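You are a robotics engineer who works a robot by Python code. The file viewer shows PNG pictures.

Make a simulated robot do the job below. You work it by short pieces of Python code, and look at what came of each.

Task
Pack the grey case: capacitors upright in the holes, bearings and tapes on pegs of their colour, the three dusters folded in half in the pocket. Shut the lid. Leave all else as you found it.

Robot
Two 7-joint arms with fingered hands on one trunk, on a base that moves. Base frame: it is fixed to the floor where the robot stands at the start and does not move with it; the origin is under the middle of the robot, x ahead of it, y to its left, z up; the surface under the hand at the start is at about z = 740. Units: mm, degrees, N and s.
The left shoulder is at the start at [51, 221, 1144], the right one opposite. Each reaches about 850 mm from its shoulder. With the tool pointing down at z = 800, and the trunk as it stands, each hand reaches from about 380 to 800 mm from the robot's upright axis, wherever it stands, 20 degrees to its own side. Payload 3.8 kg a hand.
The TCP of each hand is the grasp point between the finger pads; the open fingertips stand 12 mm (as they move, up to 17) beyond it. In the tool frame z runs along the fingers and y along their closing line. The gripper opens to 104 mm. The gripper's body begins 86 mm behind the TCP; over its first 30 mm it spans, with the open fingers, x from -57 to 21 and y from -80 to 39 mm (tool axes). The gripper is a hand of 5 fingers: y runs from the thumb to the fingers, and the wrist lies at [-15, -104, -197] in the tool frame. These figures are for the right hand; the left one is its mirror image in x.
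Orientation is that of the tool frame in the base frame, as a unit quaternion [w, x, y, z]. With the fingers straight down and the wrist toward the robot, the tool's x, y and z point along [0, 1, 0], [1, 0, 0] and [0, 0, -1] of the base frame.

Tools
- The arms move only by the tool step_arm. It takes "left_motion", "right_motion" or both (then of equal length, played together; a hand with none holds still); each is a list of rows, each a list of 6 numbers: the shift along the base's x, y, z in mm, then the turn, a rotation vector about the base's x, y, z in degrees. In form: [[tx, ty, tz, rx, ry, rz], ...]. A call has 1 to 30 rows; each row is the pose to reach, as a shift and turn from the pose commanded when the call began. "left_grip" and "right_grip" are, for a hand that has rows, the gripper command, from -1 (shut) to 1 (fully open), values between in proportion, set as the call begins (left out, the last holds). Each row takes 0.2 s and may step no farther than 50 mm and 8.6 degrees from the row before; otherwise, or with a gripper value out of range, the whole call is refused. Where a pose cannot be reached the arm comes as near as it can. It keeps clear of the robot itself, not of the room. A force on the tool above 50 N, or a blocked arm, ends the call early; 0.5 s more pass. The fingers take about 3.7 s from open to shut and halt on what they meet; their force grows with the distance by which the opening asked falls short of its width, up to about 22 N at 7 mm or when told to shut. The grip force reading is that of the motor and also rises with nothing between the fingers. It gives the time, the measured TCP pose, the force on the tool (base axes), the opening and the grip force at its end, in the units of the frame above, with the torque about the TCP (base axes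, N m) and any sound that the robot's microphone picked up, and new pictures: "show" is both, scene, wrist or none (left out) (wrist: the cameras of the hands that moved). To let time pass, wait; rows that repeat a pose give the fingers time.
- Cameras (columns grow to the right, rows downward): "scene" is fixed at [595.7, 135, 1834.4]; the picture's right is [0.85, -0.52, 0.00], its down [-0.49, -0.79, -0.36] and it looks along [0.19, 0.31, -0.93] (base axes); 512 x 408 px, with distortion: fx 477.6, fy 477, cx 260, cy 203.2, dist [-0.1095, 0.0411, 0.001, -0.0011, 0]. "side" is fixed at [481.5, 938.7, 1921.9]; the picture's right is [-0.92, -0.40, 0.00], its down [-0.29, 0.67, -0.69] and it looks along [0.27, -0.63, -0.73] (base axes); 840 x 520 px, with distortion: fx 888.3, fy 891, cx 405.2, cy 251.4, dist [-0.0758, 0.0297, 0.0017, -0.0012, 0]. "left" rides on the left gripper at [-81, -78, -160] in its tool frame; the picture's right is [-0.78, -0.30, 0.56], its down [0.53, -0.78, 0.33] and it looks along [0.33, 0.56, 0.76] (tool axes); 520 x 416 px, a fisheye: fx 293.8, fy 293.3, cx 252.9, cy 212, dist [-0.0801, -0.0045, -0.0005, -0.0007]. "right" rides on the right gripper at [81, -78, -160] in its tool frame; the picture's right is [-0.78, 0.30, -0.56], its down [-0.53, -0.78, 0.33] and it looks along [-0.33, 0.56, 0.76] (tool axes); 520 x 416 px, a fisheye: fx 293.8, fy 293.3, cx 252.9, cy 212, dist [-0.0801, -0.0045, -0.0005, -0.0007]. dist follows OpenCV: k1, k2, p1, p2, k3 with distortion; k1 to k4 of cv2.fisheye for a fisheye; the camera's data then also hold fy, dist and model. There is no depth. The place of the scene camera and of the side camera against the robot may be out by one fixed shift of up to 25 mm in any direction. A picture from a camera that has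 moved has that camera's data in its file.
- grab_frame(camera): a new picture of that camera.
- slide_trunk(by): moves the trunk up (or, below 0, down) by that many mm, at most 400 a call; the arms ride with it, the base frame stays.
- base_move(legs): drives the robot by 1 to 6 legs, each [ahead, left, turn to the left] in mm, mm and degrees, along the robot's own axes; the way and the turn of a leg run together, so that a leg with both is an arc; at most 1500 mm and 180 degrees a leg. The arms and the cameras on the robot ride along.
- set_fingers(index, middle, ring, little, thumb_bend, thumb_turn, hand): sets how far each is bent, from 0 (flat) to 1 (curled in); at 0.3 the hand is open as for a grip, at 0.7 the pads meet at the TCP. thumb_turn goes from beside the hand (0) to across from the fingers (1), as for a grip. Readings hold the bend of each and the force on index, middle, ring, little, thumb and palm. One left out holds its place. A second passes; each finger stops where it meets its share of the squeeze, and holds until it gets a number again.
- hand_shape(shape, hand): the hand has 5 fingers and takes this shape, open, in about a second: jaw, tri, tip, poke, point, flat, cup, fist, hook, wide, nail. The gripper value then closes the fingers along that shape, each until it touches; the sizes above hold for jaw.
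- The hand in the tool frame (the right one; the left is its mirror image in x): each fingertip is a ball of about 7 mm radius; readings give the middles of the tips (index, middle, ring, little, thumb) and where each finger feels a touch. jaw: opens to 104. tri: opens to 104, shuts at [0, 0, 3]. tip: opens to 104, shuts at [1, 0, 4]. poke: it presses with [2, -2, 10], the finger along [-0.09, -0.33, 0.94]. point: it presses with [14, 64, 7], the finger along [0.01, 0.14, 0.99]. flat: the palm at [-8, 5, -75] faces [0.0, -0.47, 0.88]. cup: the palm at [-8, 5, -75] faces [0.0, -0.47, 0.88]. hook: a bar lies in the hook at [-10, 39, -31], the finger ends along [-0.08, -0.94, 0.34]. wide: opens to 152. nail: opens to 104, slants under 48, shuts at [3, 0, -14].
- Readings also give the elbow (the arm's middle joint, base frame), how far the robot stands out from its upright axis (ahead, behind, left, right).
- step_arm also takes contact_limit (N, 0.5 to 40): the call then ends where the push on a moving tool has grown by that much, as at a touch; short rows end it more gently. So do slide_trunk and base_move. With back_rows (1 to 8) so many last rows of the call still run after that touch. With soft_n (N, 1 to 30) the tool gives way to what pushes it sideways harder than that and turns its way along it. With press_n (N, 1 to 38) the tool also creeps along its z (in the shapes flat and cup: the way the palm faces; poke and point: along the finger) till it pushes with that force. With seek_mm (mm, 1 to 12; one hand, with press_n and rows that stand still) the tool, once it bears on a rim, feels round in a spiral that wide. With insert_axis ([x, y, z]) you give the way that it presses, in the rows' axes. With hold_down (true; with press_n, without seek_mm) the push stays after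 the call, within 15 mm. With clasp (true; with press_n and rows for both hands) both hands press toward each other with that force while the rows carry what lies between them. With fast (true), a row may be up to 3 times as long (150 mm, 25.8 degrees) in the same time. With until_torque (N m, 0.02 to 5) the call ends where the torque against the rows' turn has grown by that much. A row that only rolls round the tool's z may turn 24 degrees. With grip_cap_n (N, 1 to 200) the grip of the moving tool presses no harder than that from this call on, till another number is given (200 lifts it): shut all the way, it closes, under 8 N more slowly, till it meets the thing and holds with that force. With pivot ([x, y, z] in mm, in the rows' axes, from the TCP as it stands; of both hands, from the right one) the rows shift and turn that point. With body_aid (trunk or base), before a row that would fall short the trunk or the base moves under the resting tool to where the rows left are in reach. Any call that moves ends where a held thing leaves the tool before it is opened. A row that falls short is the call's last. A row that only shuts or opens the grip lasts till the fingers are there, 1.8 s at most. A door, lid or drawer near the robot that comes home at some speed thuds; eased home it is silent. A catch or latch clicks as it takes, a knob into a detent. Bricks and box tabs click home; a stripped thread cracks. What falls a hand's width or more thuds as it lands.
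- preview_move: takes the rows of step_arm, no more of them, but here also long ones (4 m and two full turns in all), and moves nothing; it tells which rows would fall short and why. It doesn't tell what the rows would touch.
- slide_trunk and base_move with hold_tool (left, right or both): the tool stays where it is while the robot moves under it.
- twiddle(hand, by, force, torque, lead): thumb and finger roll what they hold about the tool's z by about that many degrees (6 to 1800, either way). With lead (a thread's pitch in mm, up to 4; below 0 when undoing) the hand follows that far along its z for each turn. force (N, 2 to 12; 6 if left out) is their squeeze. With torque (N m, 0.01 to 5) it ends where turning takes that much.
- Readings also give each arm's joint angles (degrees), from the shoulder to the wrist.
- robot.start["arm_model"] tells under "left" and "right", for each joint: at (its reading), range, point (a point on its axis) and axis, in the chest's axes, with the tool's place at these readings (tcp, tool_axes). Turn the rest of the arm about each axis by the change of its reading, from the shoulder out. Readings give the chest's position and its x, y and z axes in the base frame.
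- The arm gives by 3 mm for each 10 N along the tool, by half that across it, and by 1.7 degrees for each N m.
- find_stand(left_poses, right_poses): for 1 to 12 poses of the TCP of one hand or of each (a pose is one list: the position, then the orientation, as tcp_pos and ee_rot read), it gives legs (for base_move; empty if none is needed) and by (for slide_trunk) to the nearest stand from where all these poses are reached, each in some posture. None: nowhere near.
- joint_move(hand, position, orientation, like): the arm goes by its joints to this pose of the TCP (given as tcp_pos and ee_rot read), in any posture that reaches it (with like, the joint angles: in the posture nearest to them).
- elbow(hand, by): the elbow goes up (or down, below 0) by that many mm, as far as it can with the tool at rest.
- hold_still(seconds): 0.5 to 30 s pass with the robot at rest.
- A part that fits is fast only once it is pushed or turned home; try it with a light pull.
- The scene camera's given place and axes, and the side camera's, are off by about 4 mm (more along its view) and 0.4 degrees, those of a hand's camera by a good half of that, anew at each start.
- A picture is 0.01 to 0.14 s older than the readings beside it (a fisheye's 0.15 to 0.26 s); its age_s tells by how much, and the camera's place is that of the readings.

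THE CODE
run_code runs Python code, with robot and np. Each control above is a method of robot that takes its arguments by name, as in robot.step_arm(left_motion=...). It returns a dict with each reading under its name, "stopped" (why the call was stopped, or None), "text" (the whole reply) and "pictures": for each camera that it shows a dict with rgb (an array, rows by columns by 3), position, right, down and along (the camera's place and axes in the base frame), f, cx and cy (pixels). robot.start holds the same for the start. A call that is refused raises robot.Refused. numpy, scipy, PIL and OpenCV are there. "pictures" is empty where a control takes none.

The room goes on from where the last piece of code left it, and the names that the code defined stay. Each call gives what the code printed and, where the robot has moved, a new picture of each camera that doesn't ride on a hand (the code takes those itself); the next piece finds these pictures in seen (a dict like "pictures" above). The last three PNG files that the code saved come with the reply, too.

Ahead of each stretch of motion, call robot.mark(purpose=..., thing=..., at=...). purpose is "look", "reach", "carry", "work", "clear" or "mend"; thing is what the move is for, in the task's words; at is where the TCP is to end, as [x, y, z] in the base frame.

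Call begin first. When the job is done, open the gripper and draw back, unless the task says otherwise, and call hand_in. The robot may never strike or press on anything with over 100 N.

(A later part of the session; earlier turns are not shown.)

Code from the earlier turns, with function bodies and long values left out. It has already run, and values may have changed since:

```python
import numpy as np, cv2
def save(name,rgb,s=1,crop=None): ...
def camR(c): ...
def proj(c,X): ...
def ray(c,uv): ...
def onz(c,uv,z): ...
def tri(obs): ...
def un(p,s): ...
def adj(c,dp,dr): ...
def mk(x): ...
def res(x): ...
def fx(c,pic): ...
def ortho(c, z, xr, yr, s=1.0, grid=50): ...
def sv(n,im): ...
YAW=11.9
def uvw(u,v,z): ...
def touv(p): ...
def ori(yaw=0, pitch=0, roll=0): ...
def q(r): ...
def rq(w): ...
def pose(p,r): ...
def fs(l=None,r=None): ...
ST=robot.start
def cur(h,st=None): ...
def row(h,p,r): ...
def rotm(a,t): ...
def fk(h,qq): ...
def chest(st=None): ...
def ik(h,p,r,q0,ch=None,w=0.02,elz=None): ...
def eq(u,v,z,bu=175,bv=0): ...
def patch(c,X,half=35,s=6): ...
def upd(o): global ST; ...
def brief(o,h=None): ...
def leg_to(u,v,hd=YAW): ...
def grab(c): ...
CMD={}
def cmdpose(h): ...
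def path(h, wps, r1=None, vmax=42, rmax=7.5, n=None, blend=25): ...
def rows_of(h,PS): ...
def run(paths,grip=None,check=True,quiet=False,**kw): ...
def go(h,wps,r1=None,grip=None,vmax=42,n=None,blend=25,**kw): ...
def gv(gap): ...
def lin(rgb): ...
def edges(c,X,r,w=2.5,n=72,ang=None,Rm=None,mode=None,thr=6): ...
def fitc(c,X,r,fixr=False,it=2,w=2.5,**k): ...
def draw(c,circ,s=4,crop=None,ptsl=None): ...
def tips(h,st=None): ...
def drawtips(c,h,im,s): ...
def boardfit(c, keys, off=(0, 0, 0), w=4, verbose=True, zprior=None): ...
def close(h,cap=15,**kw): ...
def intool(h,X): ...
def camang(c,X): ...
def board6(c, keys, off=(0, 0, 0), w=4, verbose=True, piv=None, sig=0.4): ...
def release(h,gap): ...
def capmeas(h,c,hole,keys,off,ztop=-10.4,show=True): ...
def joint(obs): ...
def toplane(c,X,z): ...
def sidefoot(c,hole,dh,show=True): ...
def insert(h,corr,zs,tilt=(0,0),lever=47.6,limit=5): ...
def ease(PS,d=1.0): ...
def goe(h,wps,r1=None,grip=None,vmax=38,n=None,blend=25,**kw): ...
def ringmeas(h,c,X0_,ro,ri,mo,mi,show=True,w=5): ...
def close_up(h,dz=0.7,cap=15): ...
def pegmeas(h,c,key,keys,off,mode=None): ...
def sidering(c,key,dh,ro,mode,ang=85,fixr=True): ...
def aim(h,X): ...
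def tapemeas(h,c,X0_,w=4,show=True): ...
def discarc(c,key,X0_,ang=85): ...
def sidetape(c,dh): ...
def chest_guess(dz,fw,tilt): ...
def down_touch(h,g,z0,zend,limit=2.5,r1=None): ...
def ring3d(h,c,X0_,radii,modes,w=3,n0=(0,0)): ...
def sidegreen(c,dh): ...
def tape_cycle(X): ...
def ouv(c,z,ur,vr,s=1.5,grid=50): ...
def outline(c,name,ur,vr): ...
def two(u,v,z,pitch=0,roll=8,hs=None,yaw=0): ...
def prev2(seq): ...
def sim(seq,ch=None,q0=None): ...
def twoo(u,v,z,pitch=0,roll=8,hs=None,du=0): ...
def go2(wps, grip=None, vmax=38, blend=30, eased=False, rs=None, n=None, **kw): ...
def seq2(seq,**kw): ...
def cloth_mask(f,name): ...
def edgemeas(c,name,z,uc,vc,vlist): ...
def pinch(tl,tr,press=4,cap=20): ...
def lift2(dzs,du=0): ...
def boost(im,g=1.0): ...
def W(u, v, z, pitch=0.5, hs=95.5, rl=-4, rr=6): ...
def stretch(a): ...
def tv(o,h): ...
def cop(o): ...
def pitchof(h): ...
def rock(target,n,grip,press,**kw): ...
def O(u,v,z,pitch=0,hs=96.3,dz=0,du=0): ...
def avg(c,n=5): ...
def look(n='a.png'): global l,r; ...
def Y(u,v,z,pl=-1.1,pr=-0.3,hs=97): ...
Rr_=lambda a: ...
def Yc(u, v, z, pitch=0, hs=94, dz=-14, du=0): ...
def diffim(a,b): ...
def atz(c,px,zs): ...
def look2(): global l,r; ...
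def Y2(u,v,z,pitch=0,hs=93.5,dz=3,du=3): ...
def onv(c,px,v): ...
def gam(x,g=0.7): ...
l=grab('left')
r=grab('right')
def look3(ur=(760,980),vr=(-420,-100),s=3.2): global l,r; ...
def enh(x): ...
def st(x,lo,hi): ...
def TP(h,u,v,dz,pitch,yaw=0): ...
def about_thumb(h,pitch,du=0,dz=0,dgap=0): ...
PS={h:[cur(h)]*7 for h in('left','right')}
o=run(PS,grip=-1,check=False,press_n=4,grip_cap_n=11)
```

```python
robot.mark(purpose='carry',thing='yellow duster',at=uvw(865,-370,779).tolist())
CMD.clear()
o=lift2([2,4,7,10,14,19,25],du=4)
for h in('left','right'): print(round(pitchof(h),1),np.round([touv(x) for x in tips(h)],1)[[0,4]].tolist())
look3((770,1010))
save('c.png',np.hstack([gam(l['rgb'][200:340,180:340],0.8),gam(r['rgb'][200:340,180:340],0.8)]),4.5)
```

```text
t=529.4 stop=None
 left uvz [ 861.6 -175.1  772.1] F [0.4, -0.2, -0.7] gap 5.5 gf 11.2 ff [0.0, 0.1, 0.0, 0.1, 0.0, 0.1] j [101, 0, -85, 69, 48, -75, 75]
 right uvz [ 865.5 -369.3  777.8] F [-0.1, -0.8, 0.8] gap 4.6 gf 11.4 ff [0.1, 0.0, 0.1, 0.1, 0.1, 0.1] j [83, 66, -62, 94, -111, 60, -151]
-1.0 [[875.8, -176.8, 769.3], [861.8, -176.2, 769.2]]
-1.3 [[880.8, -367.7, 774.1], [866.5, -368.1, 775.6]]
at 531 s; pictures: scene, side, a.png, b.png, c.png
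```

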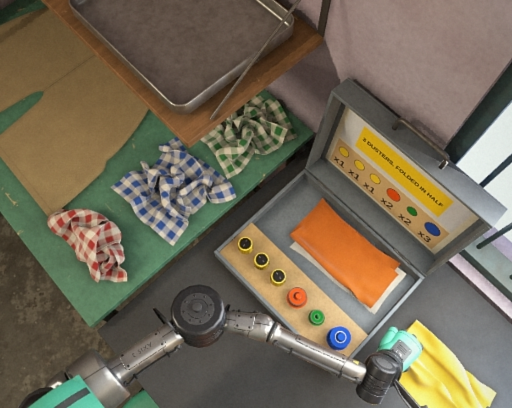

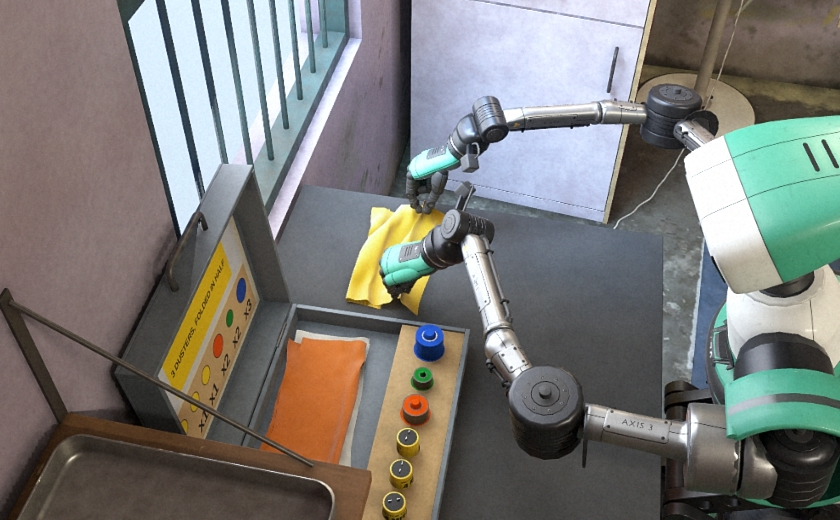

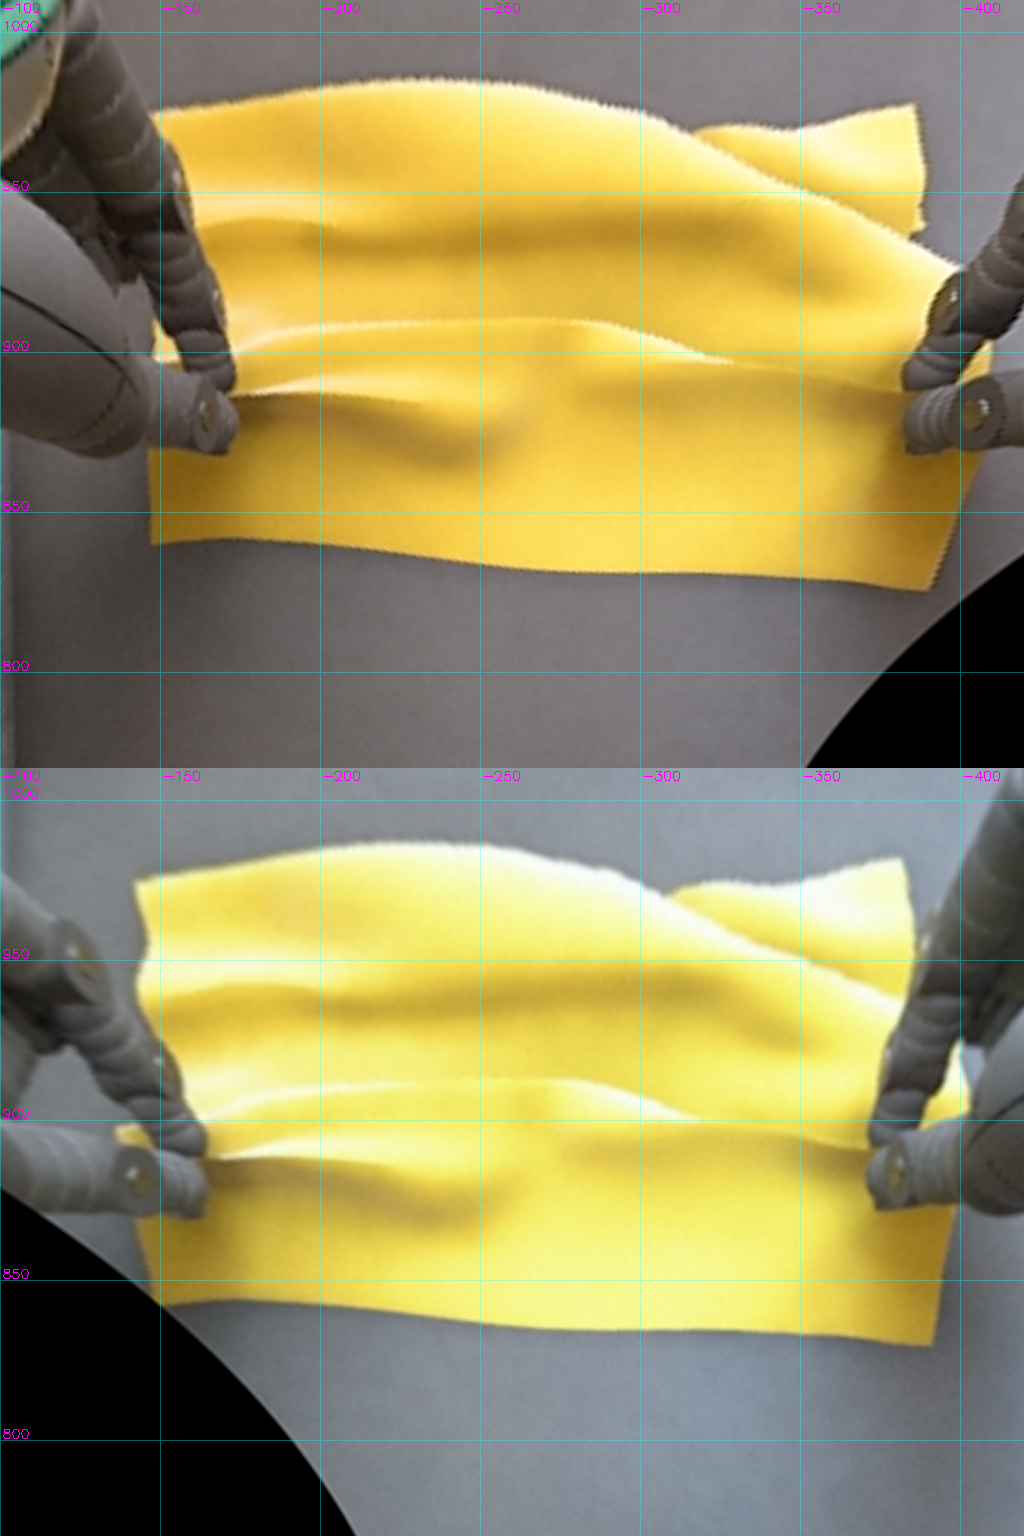

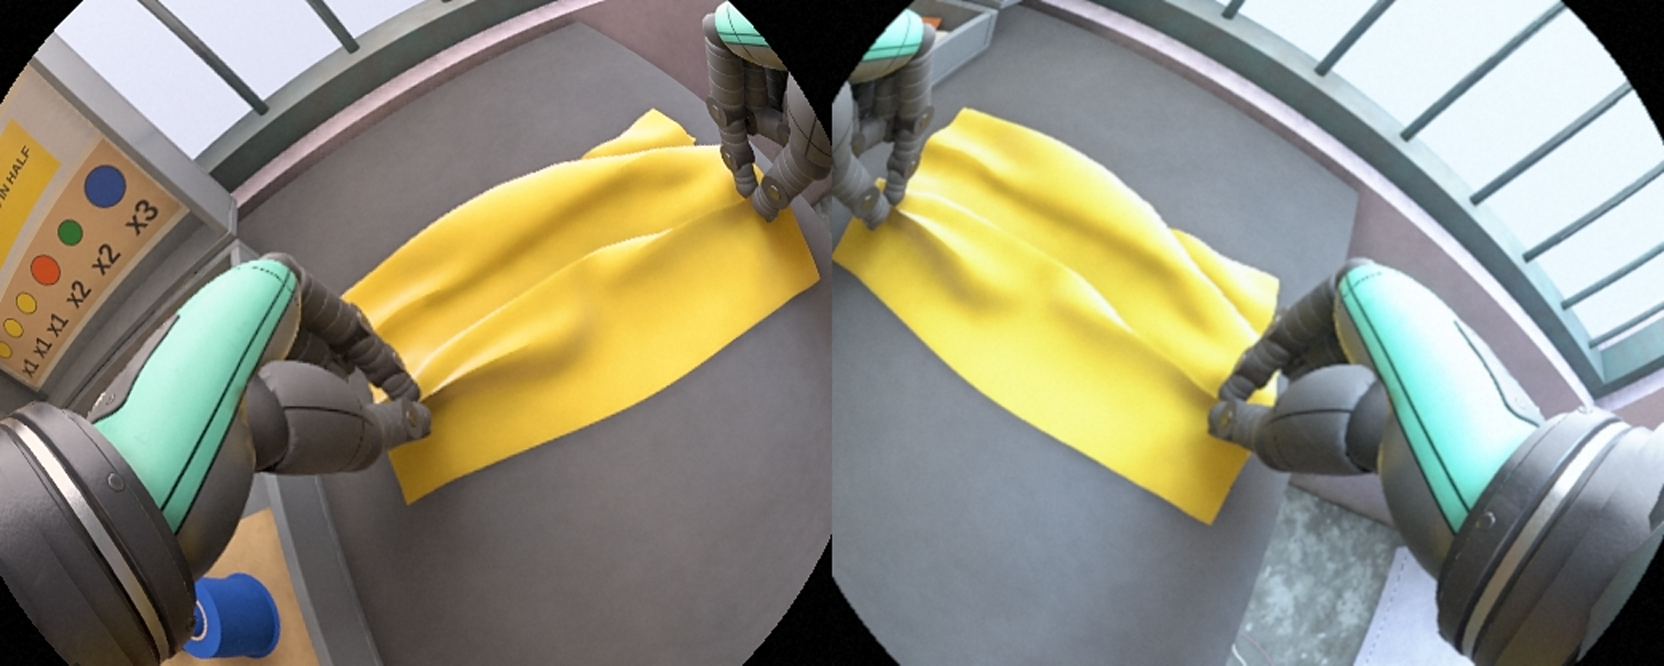

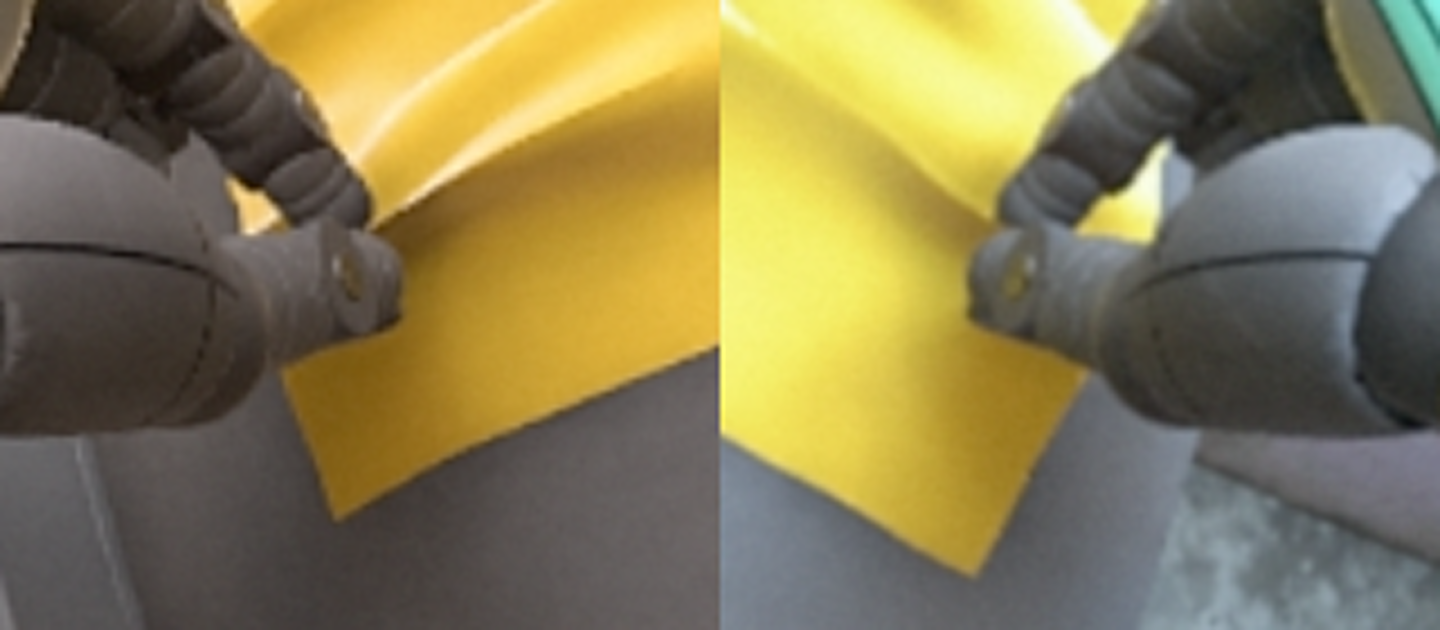

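```python
def Y3(u,v,z,pitch=0,hs=96.5,dz=4,du=2):
    return {'left':(uvw(u,v+hs,z),ori(YAW,pitch-0.5,-6)),'right':(uvw(u+du,v-hs,z+dz),ori(YAW,pitch-0.8,6))}
robot.mark(purpose='carry',thing='yellow duster',at=Y3(880,-272,975)['right'][0].tolist())
sq=[Y3(885,-272,820,1),Y3(905,-272,900,3),Y3(895,-272,975,5)]
prev2(sq)
o=seq2(sq,vmax=16,blend=30,eased=True)
for h in('left','right'): print(round(pitchof(h),1),np.round([touv(x) for x in tips(h)],1)[[0,4]].tolist())
l=grab('left');r=grab('right');d=grab('side');s=grab('scene')
save('b.png',gam(np.hstack([l['rgb'],r['rgb']]),0.8),1.6)
save('a.png',d['rgb'],3.5,(280,80,560,340))
```

```text
['every row is in reach']
t=534.9 stop=None
 left uvz [ 895.5 -175.4  971.5] F [0.4, -0.1, -0.7] gap 5.5 gf 11.2 ff [0.0, 0.1, 0.1, 0.1, 0.1, 0.1] j [125, -6, -84, 54, 67, -78, 64]
 right uvz [ 897.3 -368.1  977.3] F [0.4, -0.4, 0.2] gap 4.6 gf 11.0 ff [0.0, 0.1, 0.1, 0.1, 0.0, 0.0] j [104, 56, -54, 82, -108, 80, -158]
 elbows [ 599.8  125.9 1081.9] [ 504.6 -485.5 1000.9]
4.3 [[909.8, -177.0, 970.0], [895.9, -176.5, 968.6]]
4.1 [[912.8, -366.5, 975.1], [898.4, -366.9, 975.2]]
at 536 s; pictures: scene, side, b.png, a.png
```

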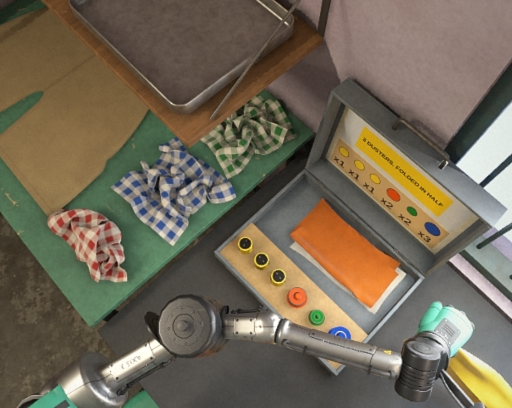

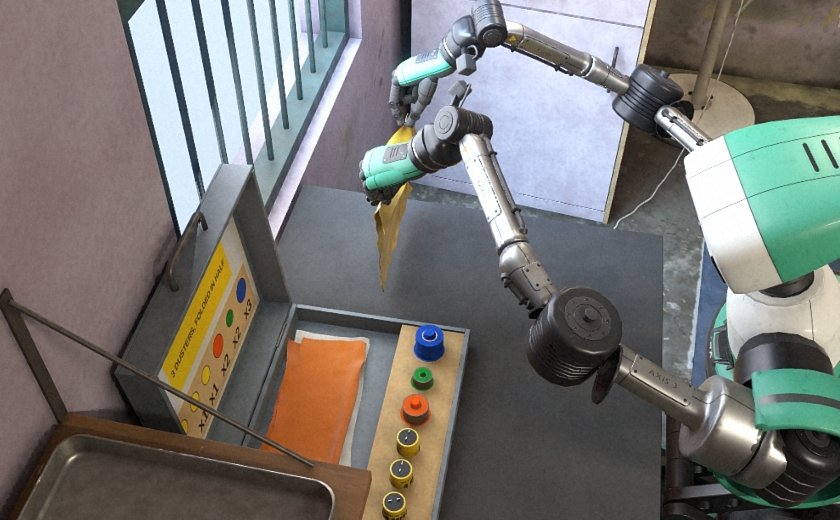

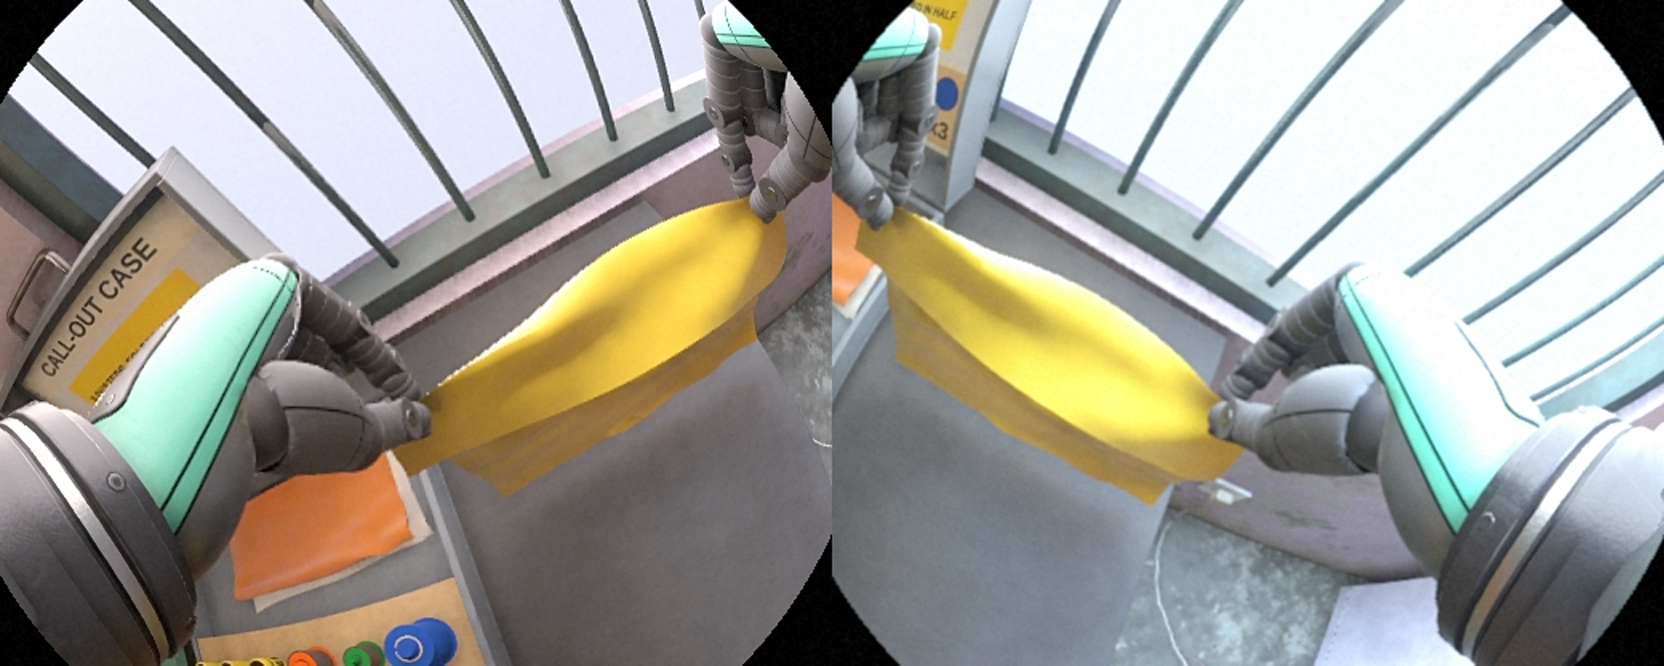

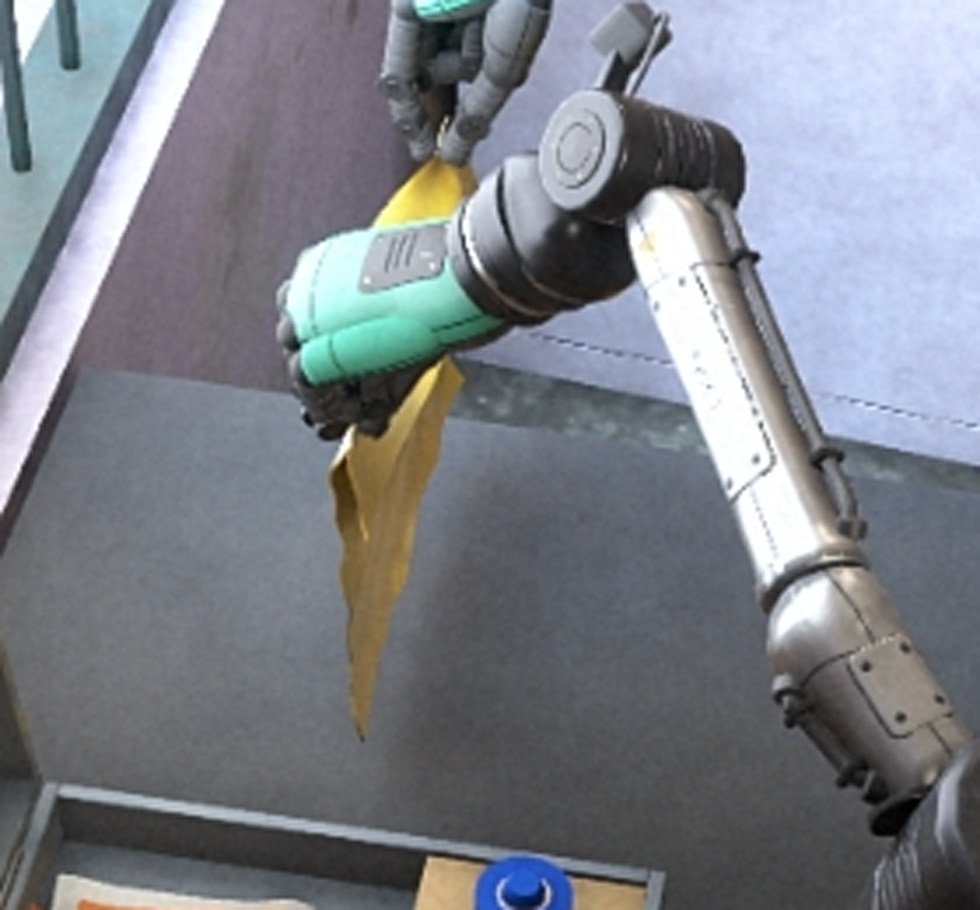

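```python
L=avg('left',3);Rr=avg('right',3);D=avg('side',3)
for n,obs in (('BL',[(L,(315.6,310.6)),(Rr,(41.3,225)),(D,(383.4,291.7))]),('BR',[(L,(473,214.4)),(Rr,(201.9,315.6)),(D,(412.6,188))]),('FL',[(L,(255,297.5)),(Rr,(15.6,155)),(D,(384.3,234.6))])):
    X,e=tri(obs);print(n,touv(X),e)
save('a.png',gam(L['rgb'],0.7),4.5,(225,100,520,330))
save('b.png',gam(Rr['rgb'],0.7),4.5,(0,100,290,340))
```

```text
BL [ 903.3 -155.1  773.5] [array([2.2, 1.3]), array([-0.7, -1.1]), array([-1.3, -0.2])]
BR [ 901.6 -400.7  789.9] [array([ 1.6, -2.5]), array([-3. ,  1.2]), array([-1.2,  0.3])]
FL [ 897.3 -145.5  921.8] [array([ 1.1, -0.4]), array([-1.8,  1.4]), array([-1.3, -0.5])]
at 536 s; pictures: a.png, b.png
```

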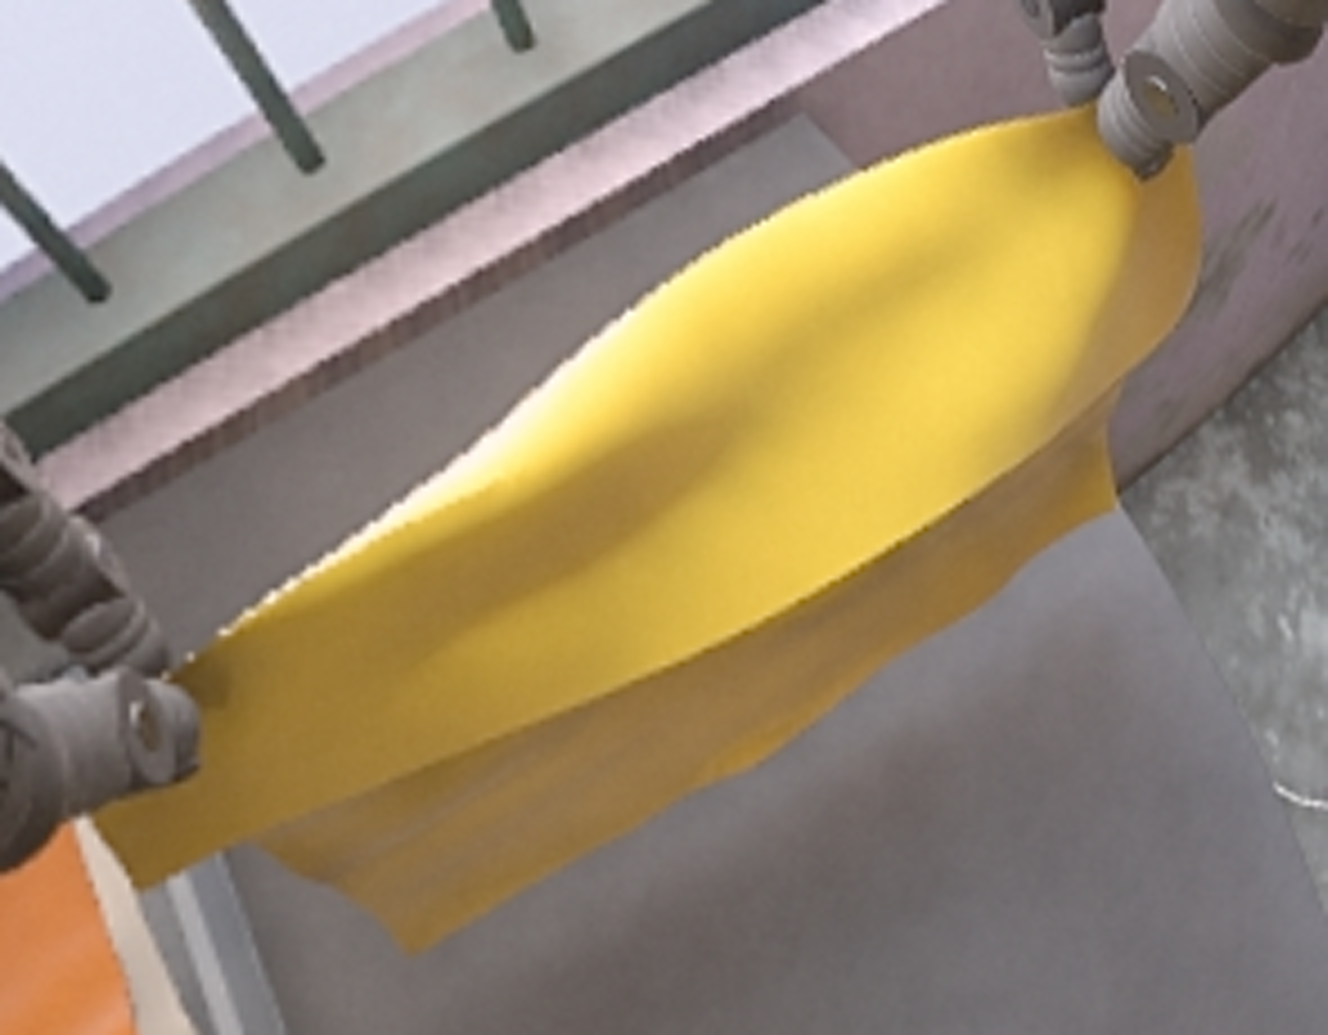

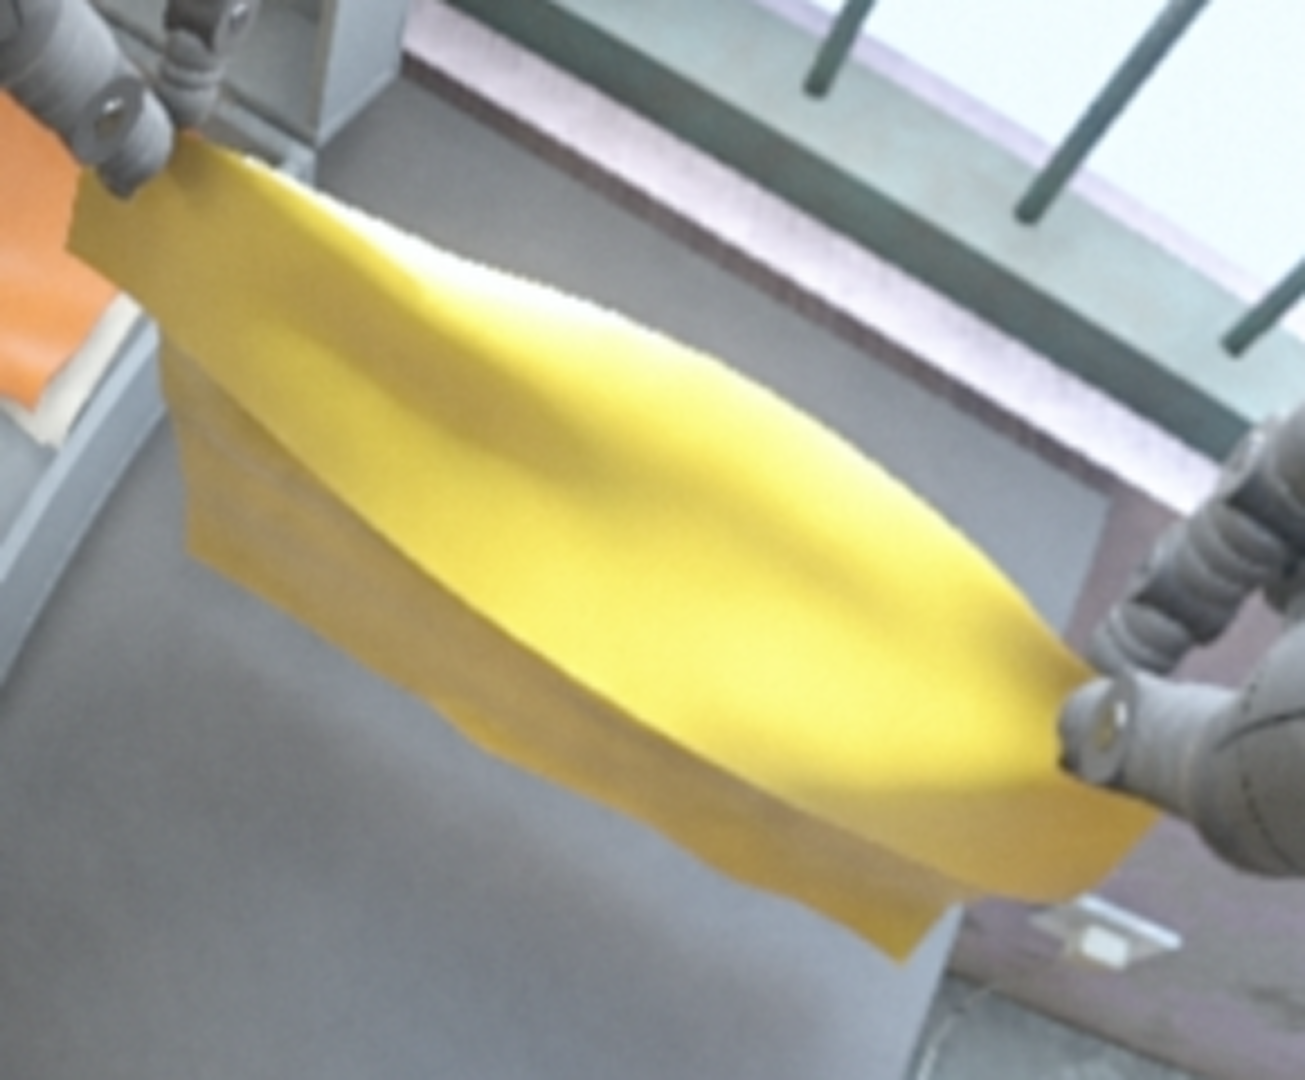

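```python
def Y4(u,v,z,pitch=0,dz=-12,du=0,hs=96):
    # u,z of the left pinch point (world-ish); right pinch is du farther and dz higher
    out={}
    for h,s,y,off in(('left',1,7.3,np.array([0,0,0.])),('right',-1,8.3,np.array([du+1.5,0,dz+4.]))):
        rr=ori(YAW,pitch,-6*s);out[h]=(uvw(*(np.array([u,v+s*hs,z])+off))-rr.apply([0,y,2.8]),rr)
    return out
sq=[Y4(893,-266,992,5),Y4(878,-200,992,5),Y4(874,60,992,5),Y4(874,78,975,5),Y4(874,78,952,5)]
prev2(sq);sim(sq[-3:]+[Y4(960,78,860,3),Y4(1000,78,765,8),Y4(930,78,768,0)])
robot.mark(purpose='carry',thing='yellow duster',at=sq[-1]['right'][0].tolist())
# level the two hands first within the same stretch
PS={}
for h in('left','right'):
    PS[h]=ease(path(h,[s_[h][0] for s_ in sq],sq[-1][h][1],n=22,blend=20))
o=run(PS)
l=grab('left');r=grab('right');d=grab('side');s=grab('scene')
save('b.png',gam(np.hstack([l['rgb'],r['rgb']]),0.8),1.6)
save('a.png',d['rgb'],3.5,(230,220,480,500))
```

```text
['every row is in reach']
left [866.5 156.3 994.1] [123  52 -79  97  75 -78  48] 0.0 elbow [ 520.8  398.5 1055.5]
left [866.5 174.3 977.1] [122  55 -79  98  75 -76  46] 0.0 elbow [ 510.5  409.7 1046.6]
left [866.5 174.3 954.1] [120  57 -80 100  73 -73  48] 0.0 elbow [ 507.3  413.8 1038.6]
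left [952.6 174.3 862.4] [111  45 -84  79  70 -61  40] 0.0 elbow [ 553.7  370.8 1010.6]
left [992.4 174.3 766.7] [102  40 -88  71  62 -46  43] 0.0 elbow [566.  352.1 970.3]
left [922.7 174.3 770.8] [104  49 -88  86  65 -56  46] 0.0 elbow [540.3 385.7 980.3]
right [867.  -36.3 986.1] [ 112   20  -65   87 -124   91 -120] 0.0 elbow [ 605.5 -332.2 1026. ]
right [867.  -18.3 969.1] [ 111   18  -67   87 -126   90 -118] 0.0 elbow [ 608.7 -321.6 1019.9]
right [867.  -18.3 946.1] [ 109   19  -68   89 -128   89 -116] 0.0 elbow [ 608.1 -326.6 1008.1]
right [953.1 -18.3 854.3] [ 103   11  -72   65 -131   73 -126] 0.0 elbow [ 614.6 -286.3  978. ]
right [992.9 -18.3 758.6] [  96    7  -77   54 -139   57 -124] 0.0 elbow [ 610.4 -265.7  938.1]
right [923.2 -18.3 762.8] [  95   15  -76   72 -134   70 -120] 0.0 elbow [ 605.8 -304.   935.6]
t=541.2 stop=None
 left uvz [867.5 174.6 950.7] F [0.5, 0.3, -0.4] gap 5.5 gf 11.1 ff [0.0, 0.0, 0.0, 0.0, 0.1, 0.1] j [118, 56, -79, 100, 72, -73, 48]
 right uvz [867.5 -18.  944.5] F [0.7, -0.6, 0.5] gap 4.6 gf 11.0 ff [0.0, 0.0, 0.0, 0.0, 0.1, 0.0] j [108, 20, -69, 88, -127, 88, -116]
at 541 s; pictures: scene, side, b.png, a.png
```

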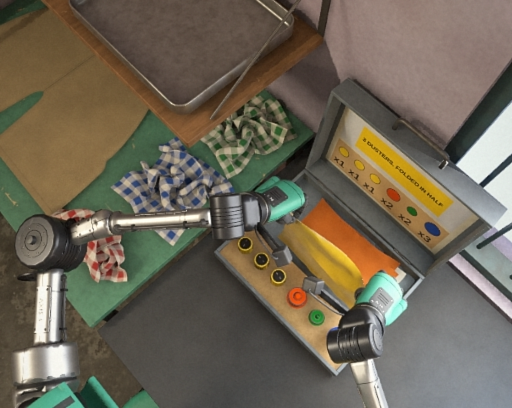

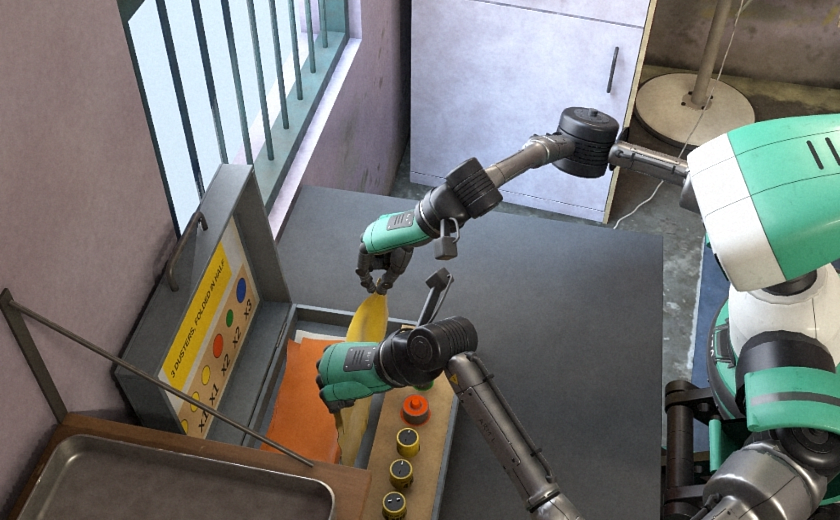

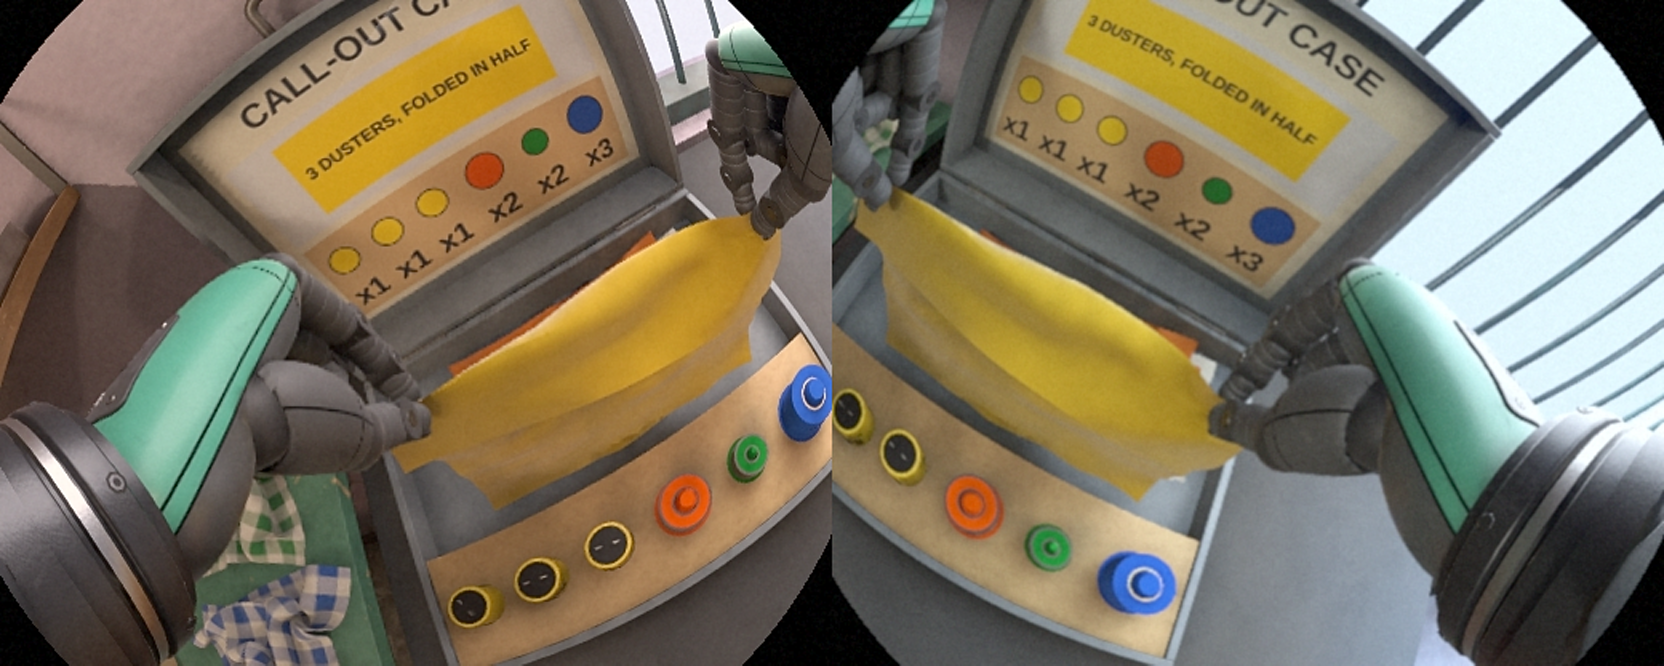

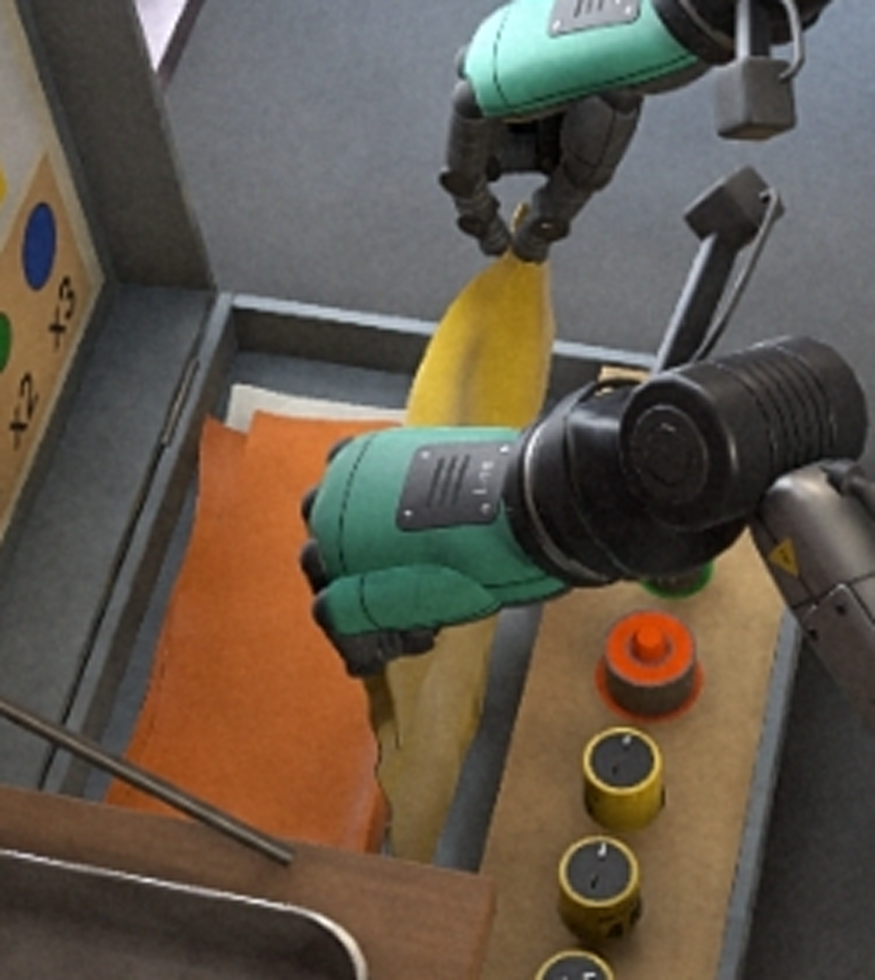

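```python
L=avg('left',3);Rr=avg('right',3)
for n,obs in (('BL',[(L,(497/1.6,510/1.6)),(Rr,((888-832)/1.6,343/1.6))]),('BR',[(L,(751/1.6,361/1.6)),(Rr,((1138-832)/1.6,502/1.6))])):
    X,e=tri(obs);print(n,touv(X),e)
def look4(ur=(830,1045),vr=(-90,240),s=3.1,z=746):
    global l,r
    L=avg('left',2);Rr=avg('right',2);out=[]
    for c,zz in((L,z),(Rr,z+3.5)):
        im,us,vs=ouv(c,zz,ur,vr,s)
        out.append(gam(im,0.75))
    sv('a.png',np.vstack(out));l,r=L,Rr
    save('b.png',gam(np.hstack([L['rgb'],Rr['rgb']]),0.75),1.6)
    D=avg('side',2);save('c.png',gam(D['rgb'],0.75),4,(230,250,450,480))
look4()
```

```text
BL [873.6 204.5 759.2] [array([-0.3, -1.4]), array([-0.8,  1.1])]
BR [870.9 -38.6 756. ] [array([-0.5, -1.6]), array([-0.9,  1.4])]
at 541 s; pictures: a.png, b.png, c.png
```

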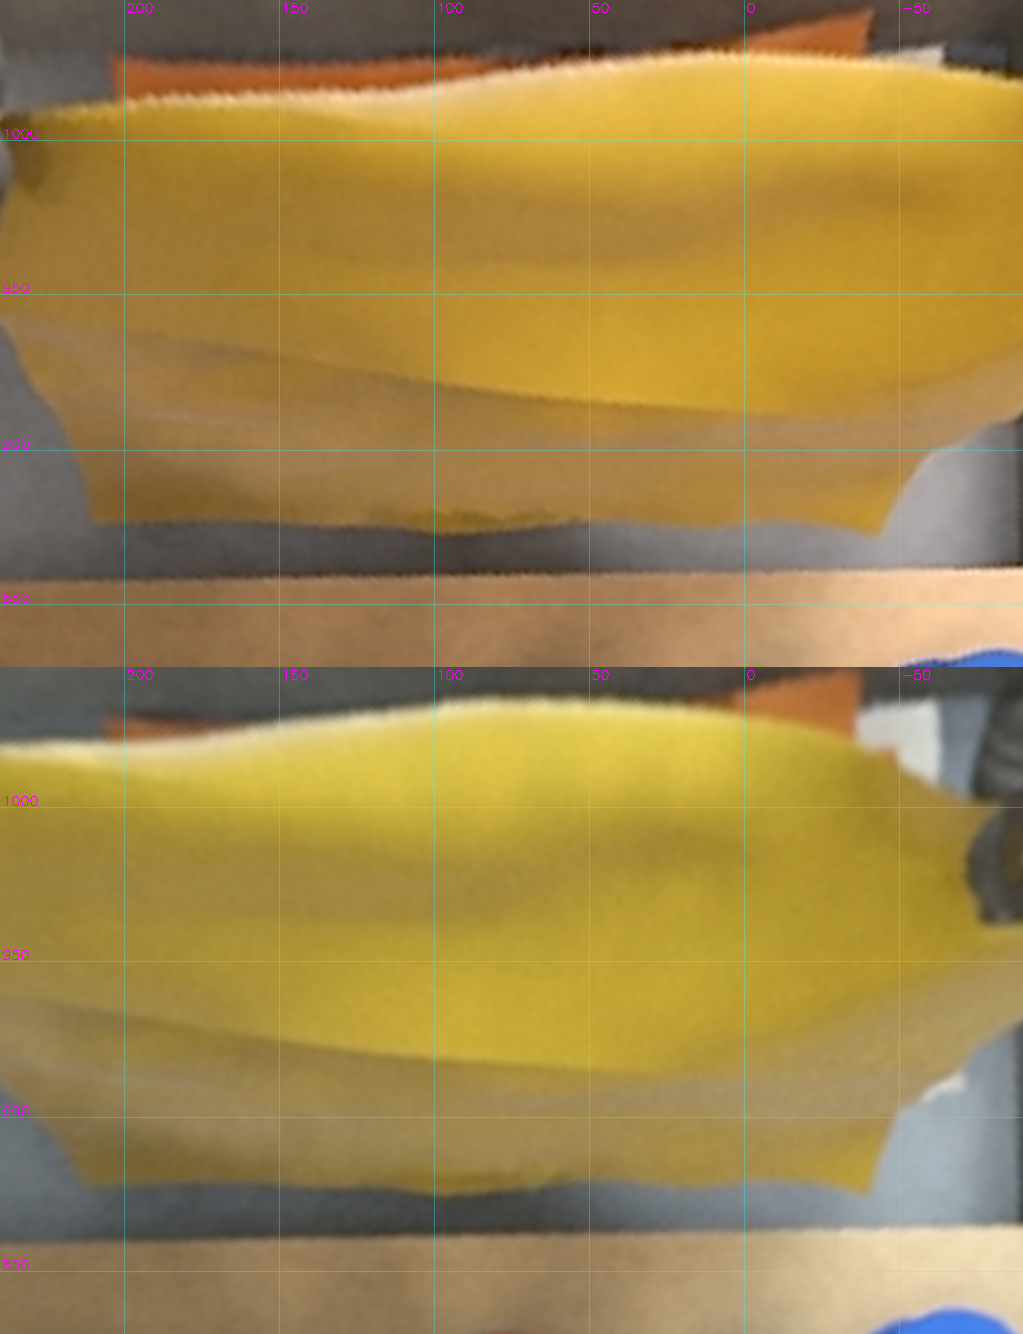

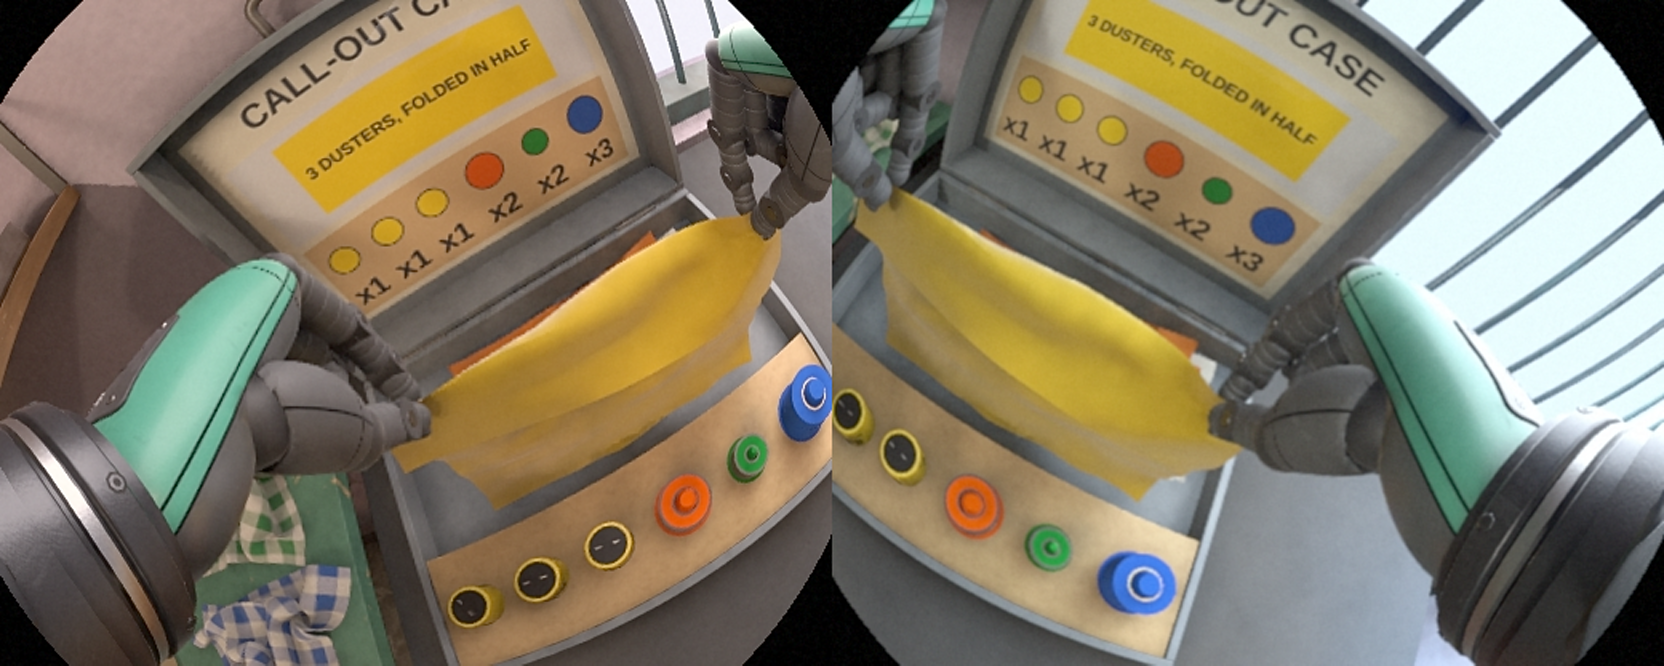

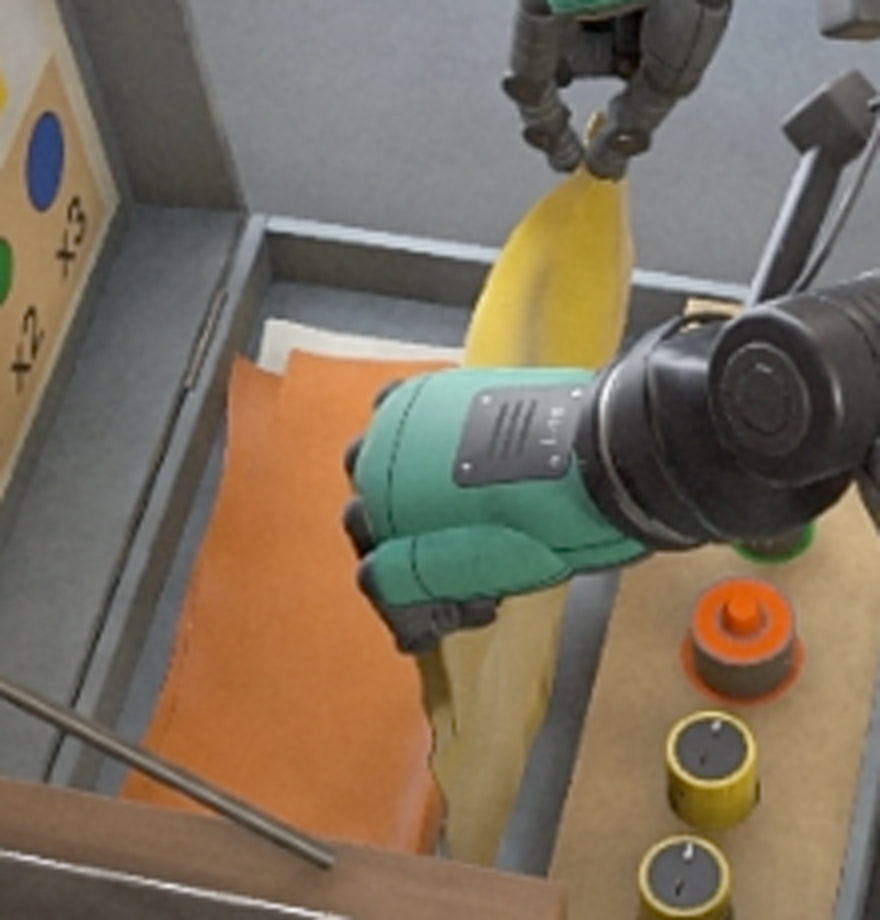

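```python
sq=[Y4(875,76,946,5),Y4(886,76,939,5),Y4(912,76,924,5),Y4(936,76,903,5),Y4(966,76,873,5)]
robot.mark(purpose='work',thing='yellow duster',at=sq[-1]['right'][0].tolist())
o=seq2(sq,vmax=12,blend=6)
look4()
```

```text
t=544.1 stop=None
 left uvz [959.7 172.3 871.4] F [0.1, 0.1, -0.5] gap 5.5 gf 11.4 ff [0.0, 0.0, 0.0, 0.1, 0.1, 0.1] j [112, 44, -84, 79, 69, -60, 41]
 right uvz [958.7 -19.9 865.4] F [0.5, -0.4, 0.1] gap 4.6 gf 11.1 ff [0.0, 0.1, 0.0, 0.0, 0.0, 0.1] j [104, 12, -73, 65, -130, 72, -126]
 elbows [ 554.2  369.9 1013.1] [ 614.9 -287.9  985. ]
at 544 s; pictures: scene, side, a.png, b.png, c.png
```

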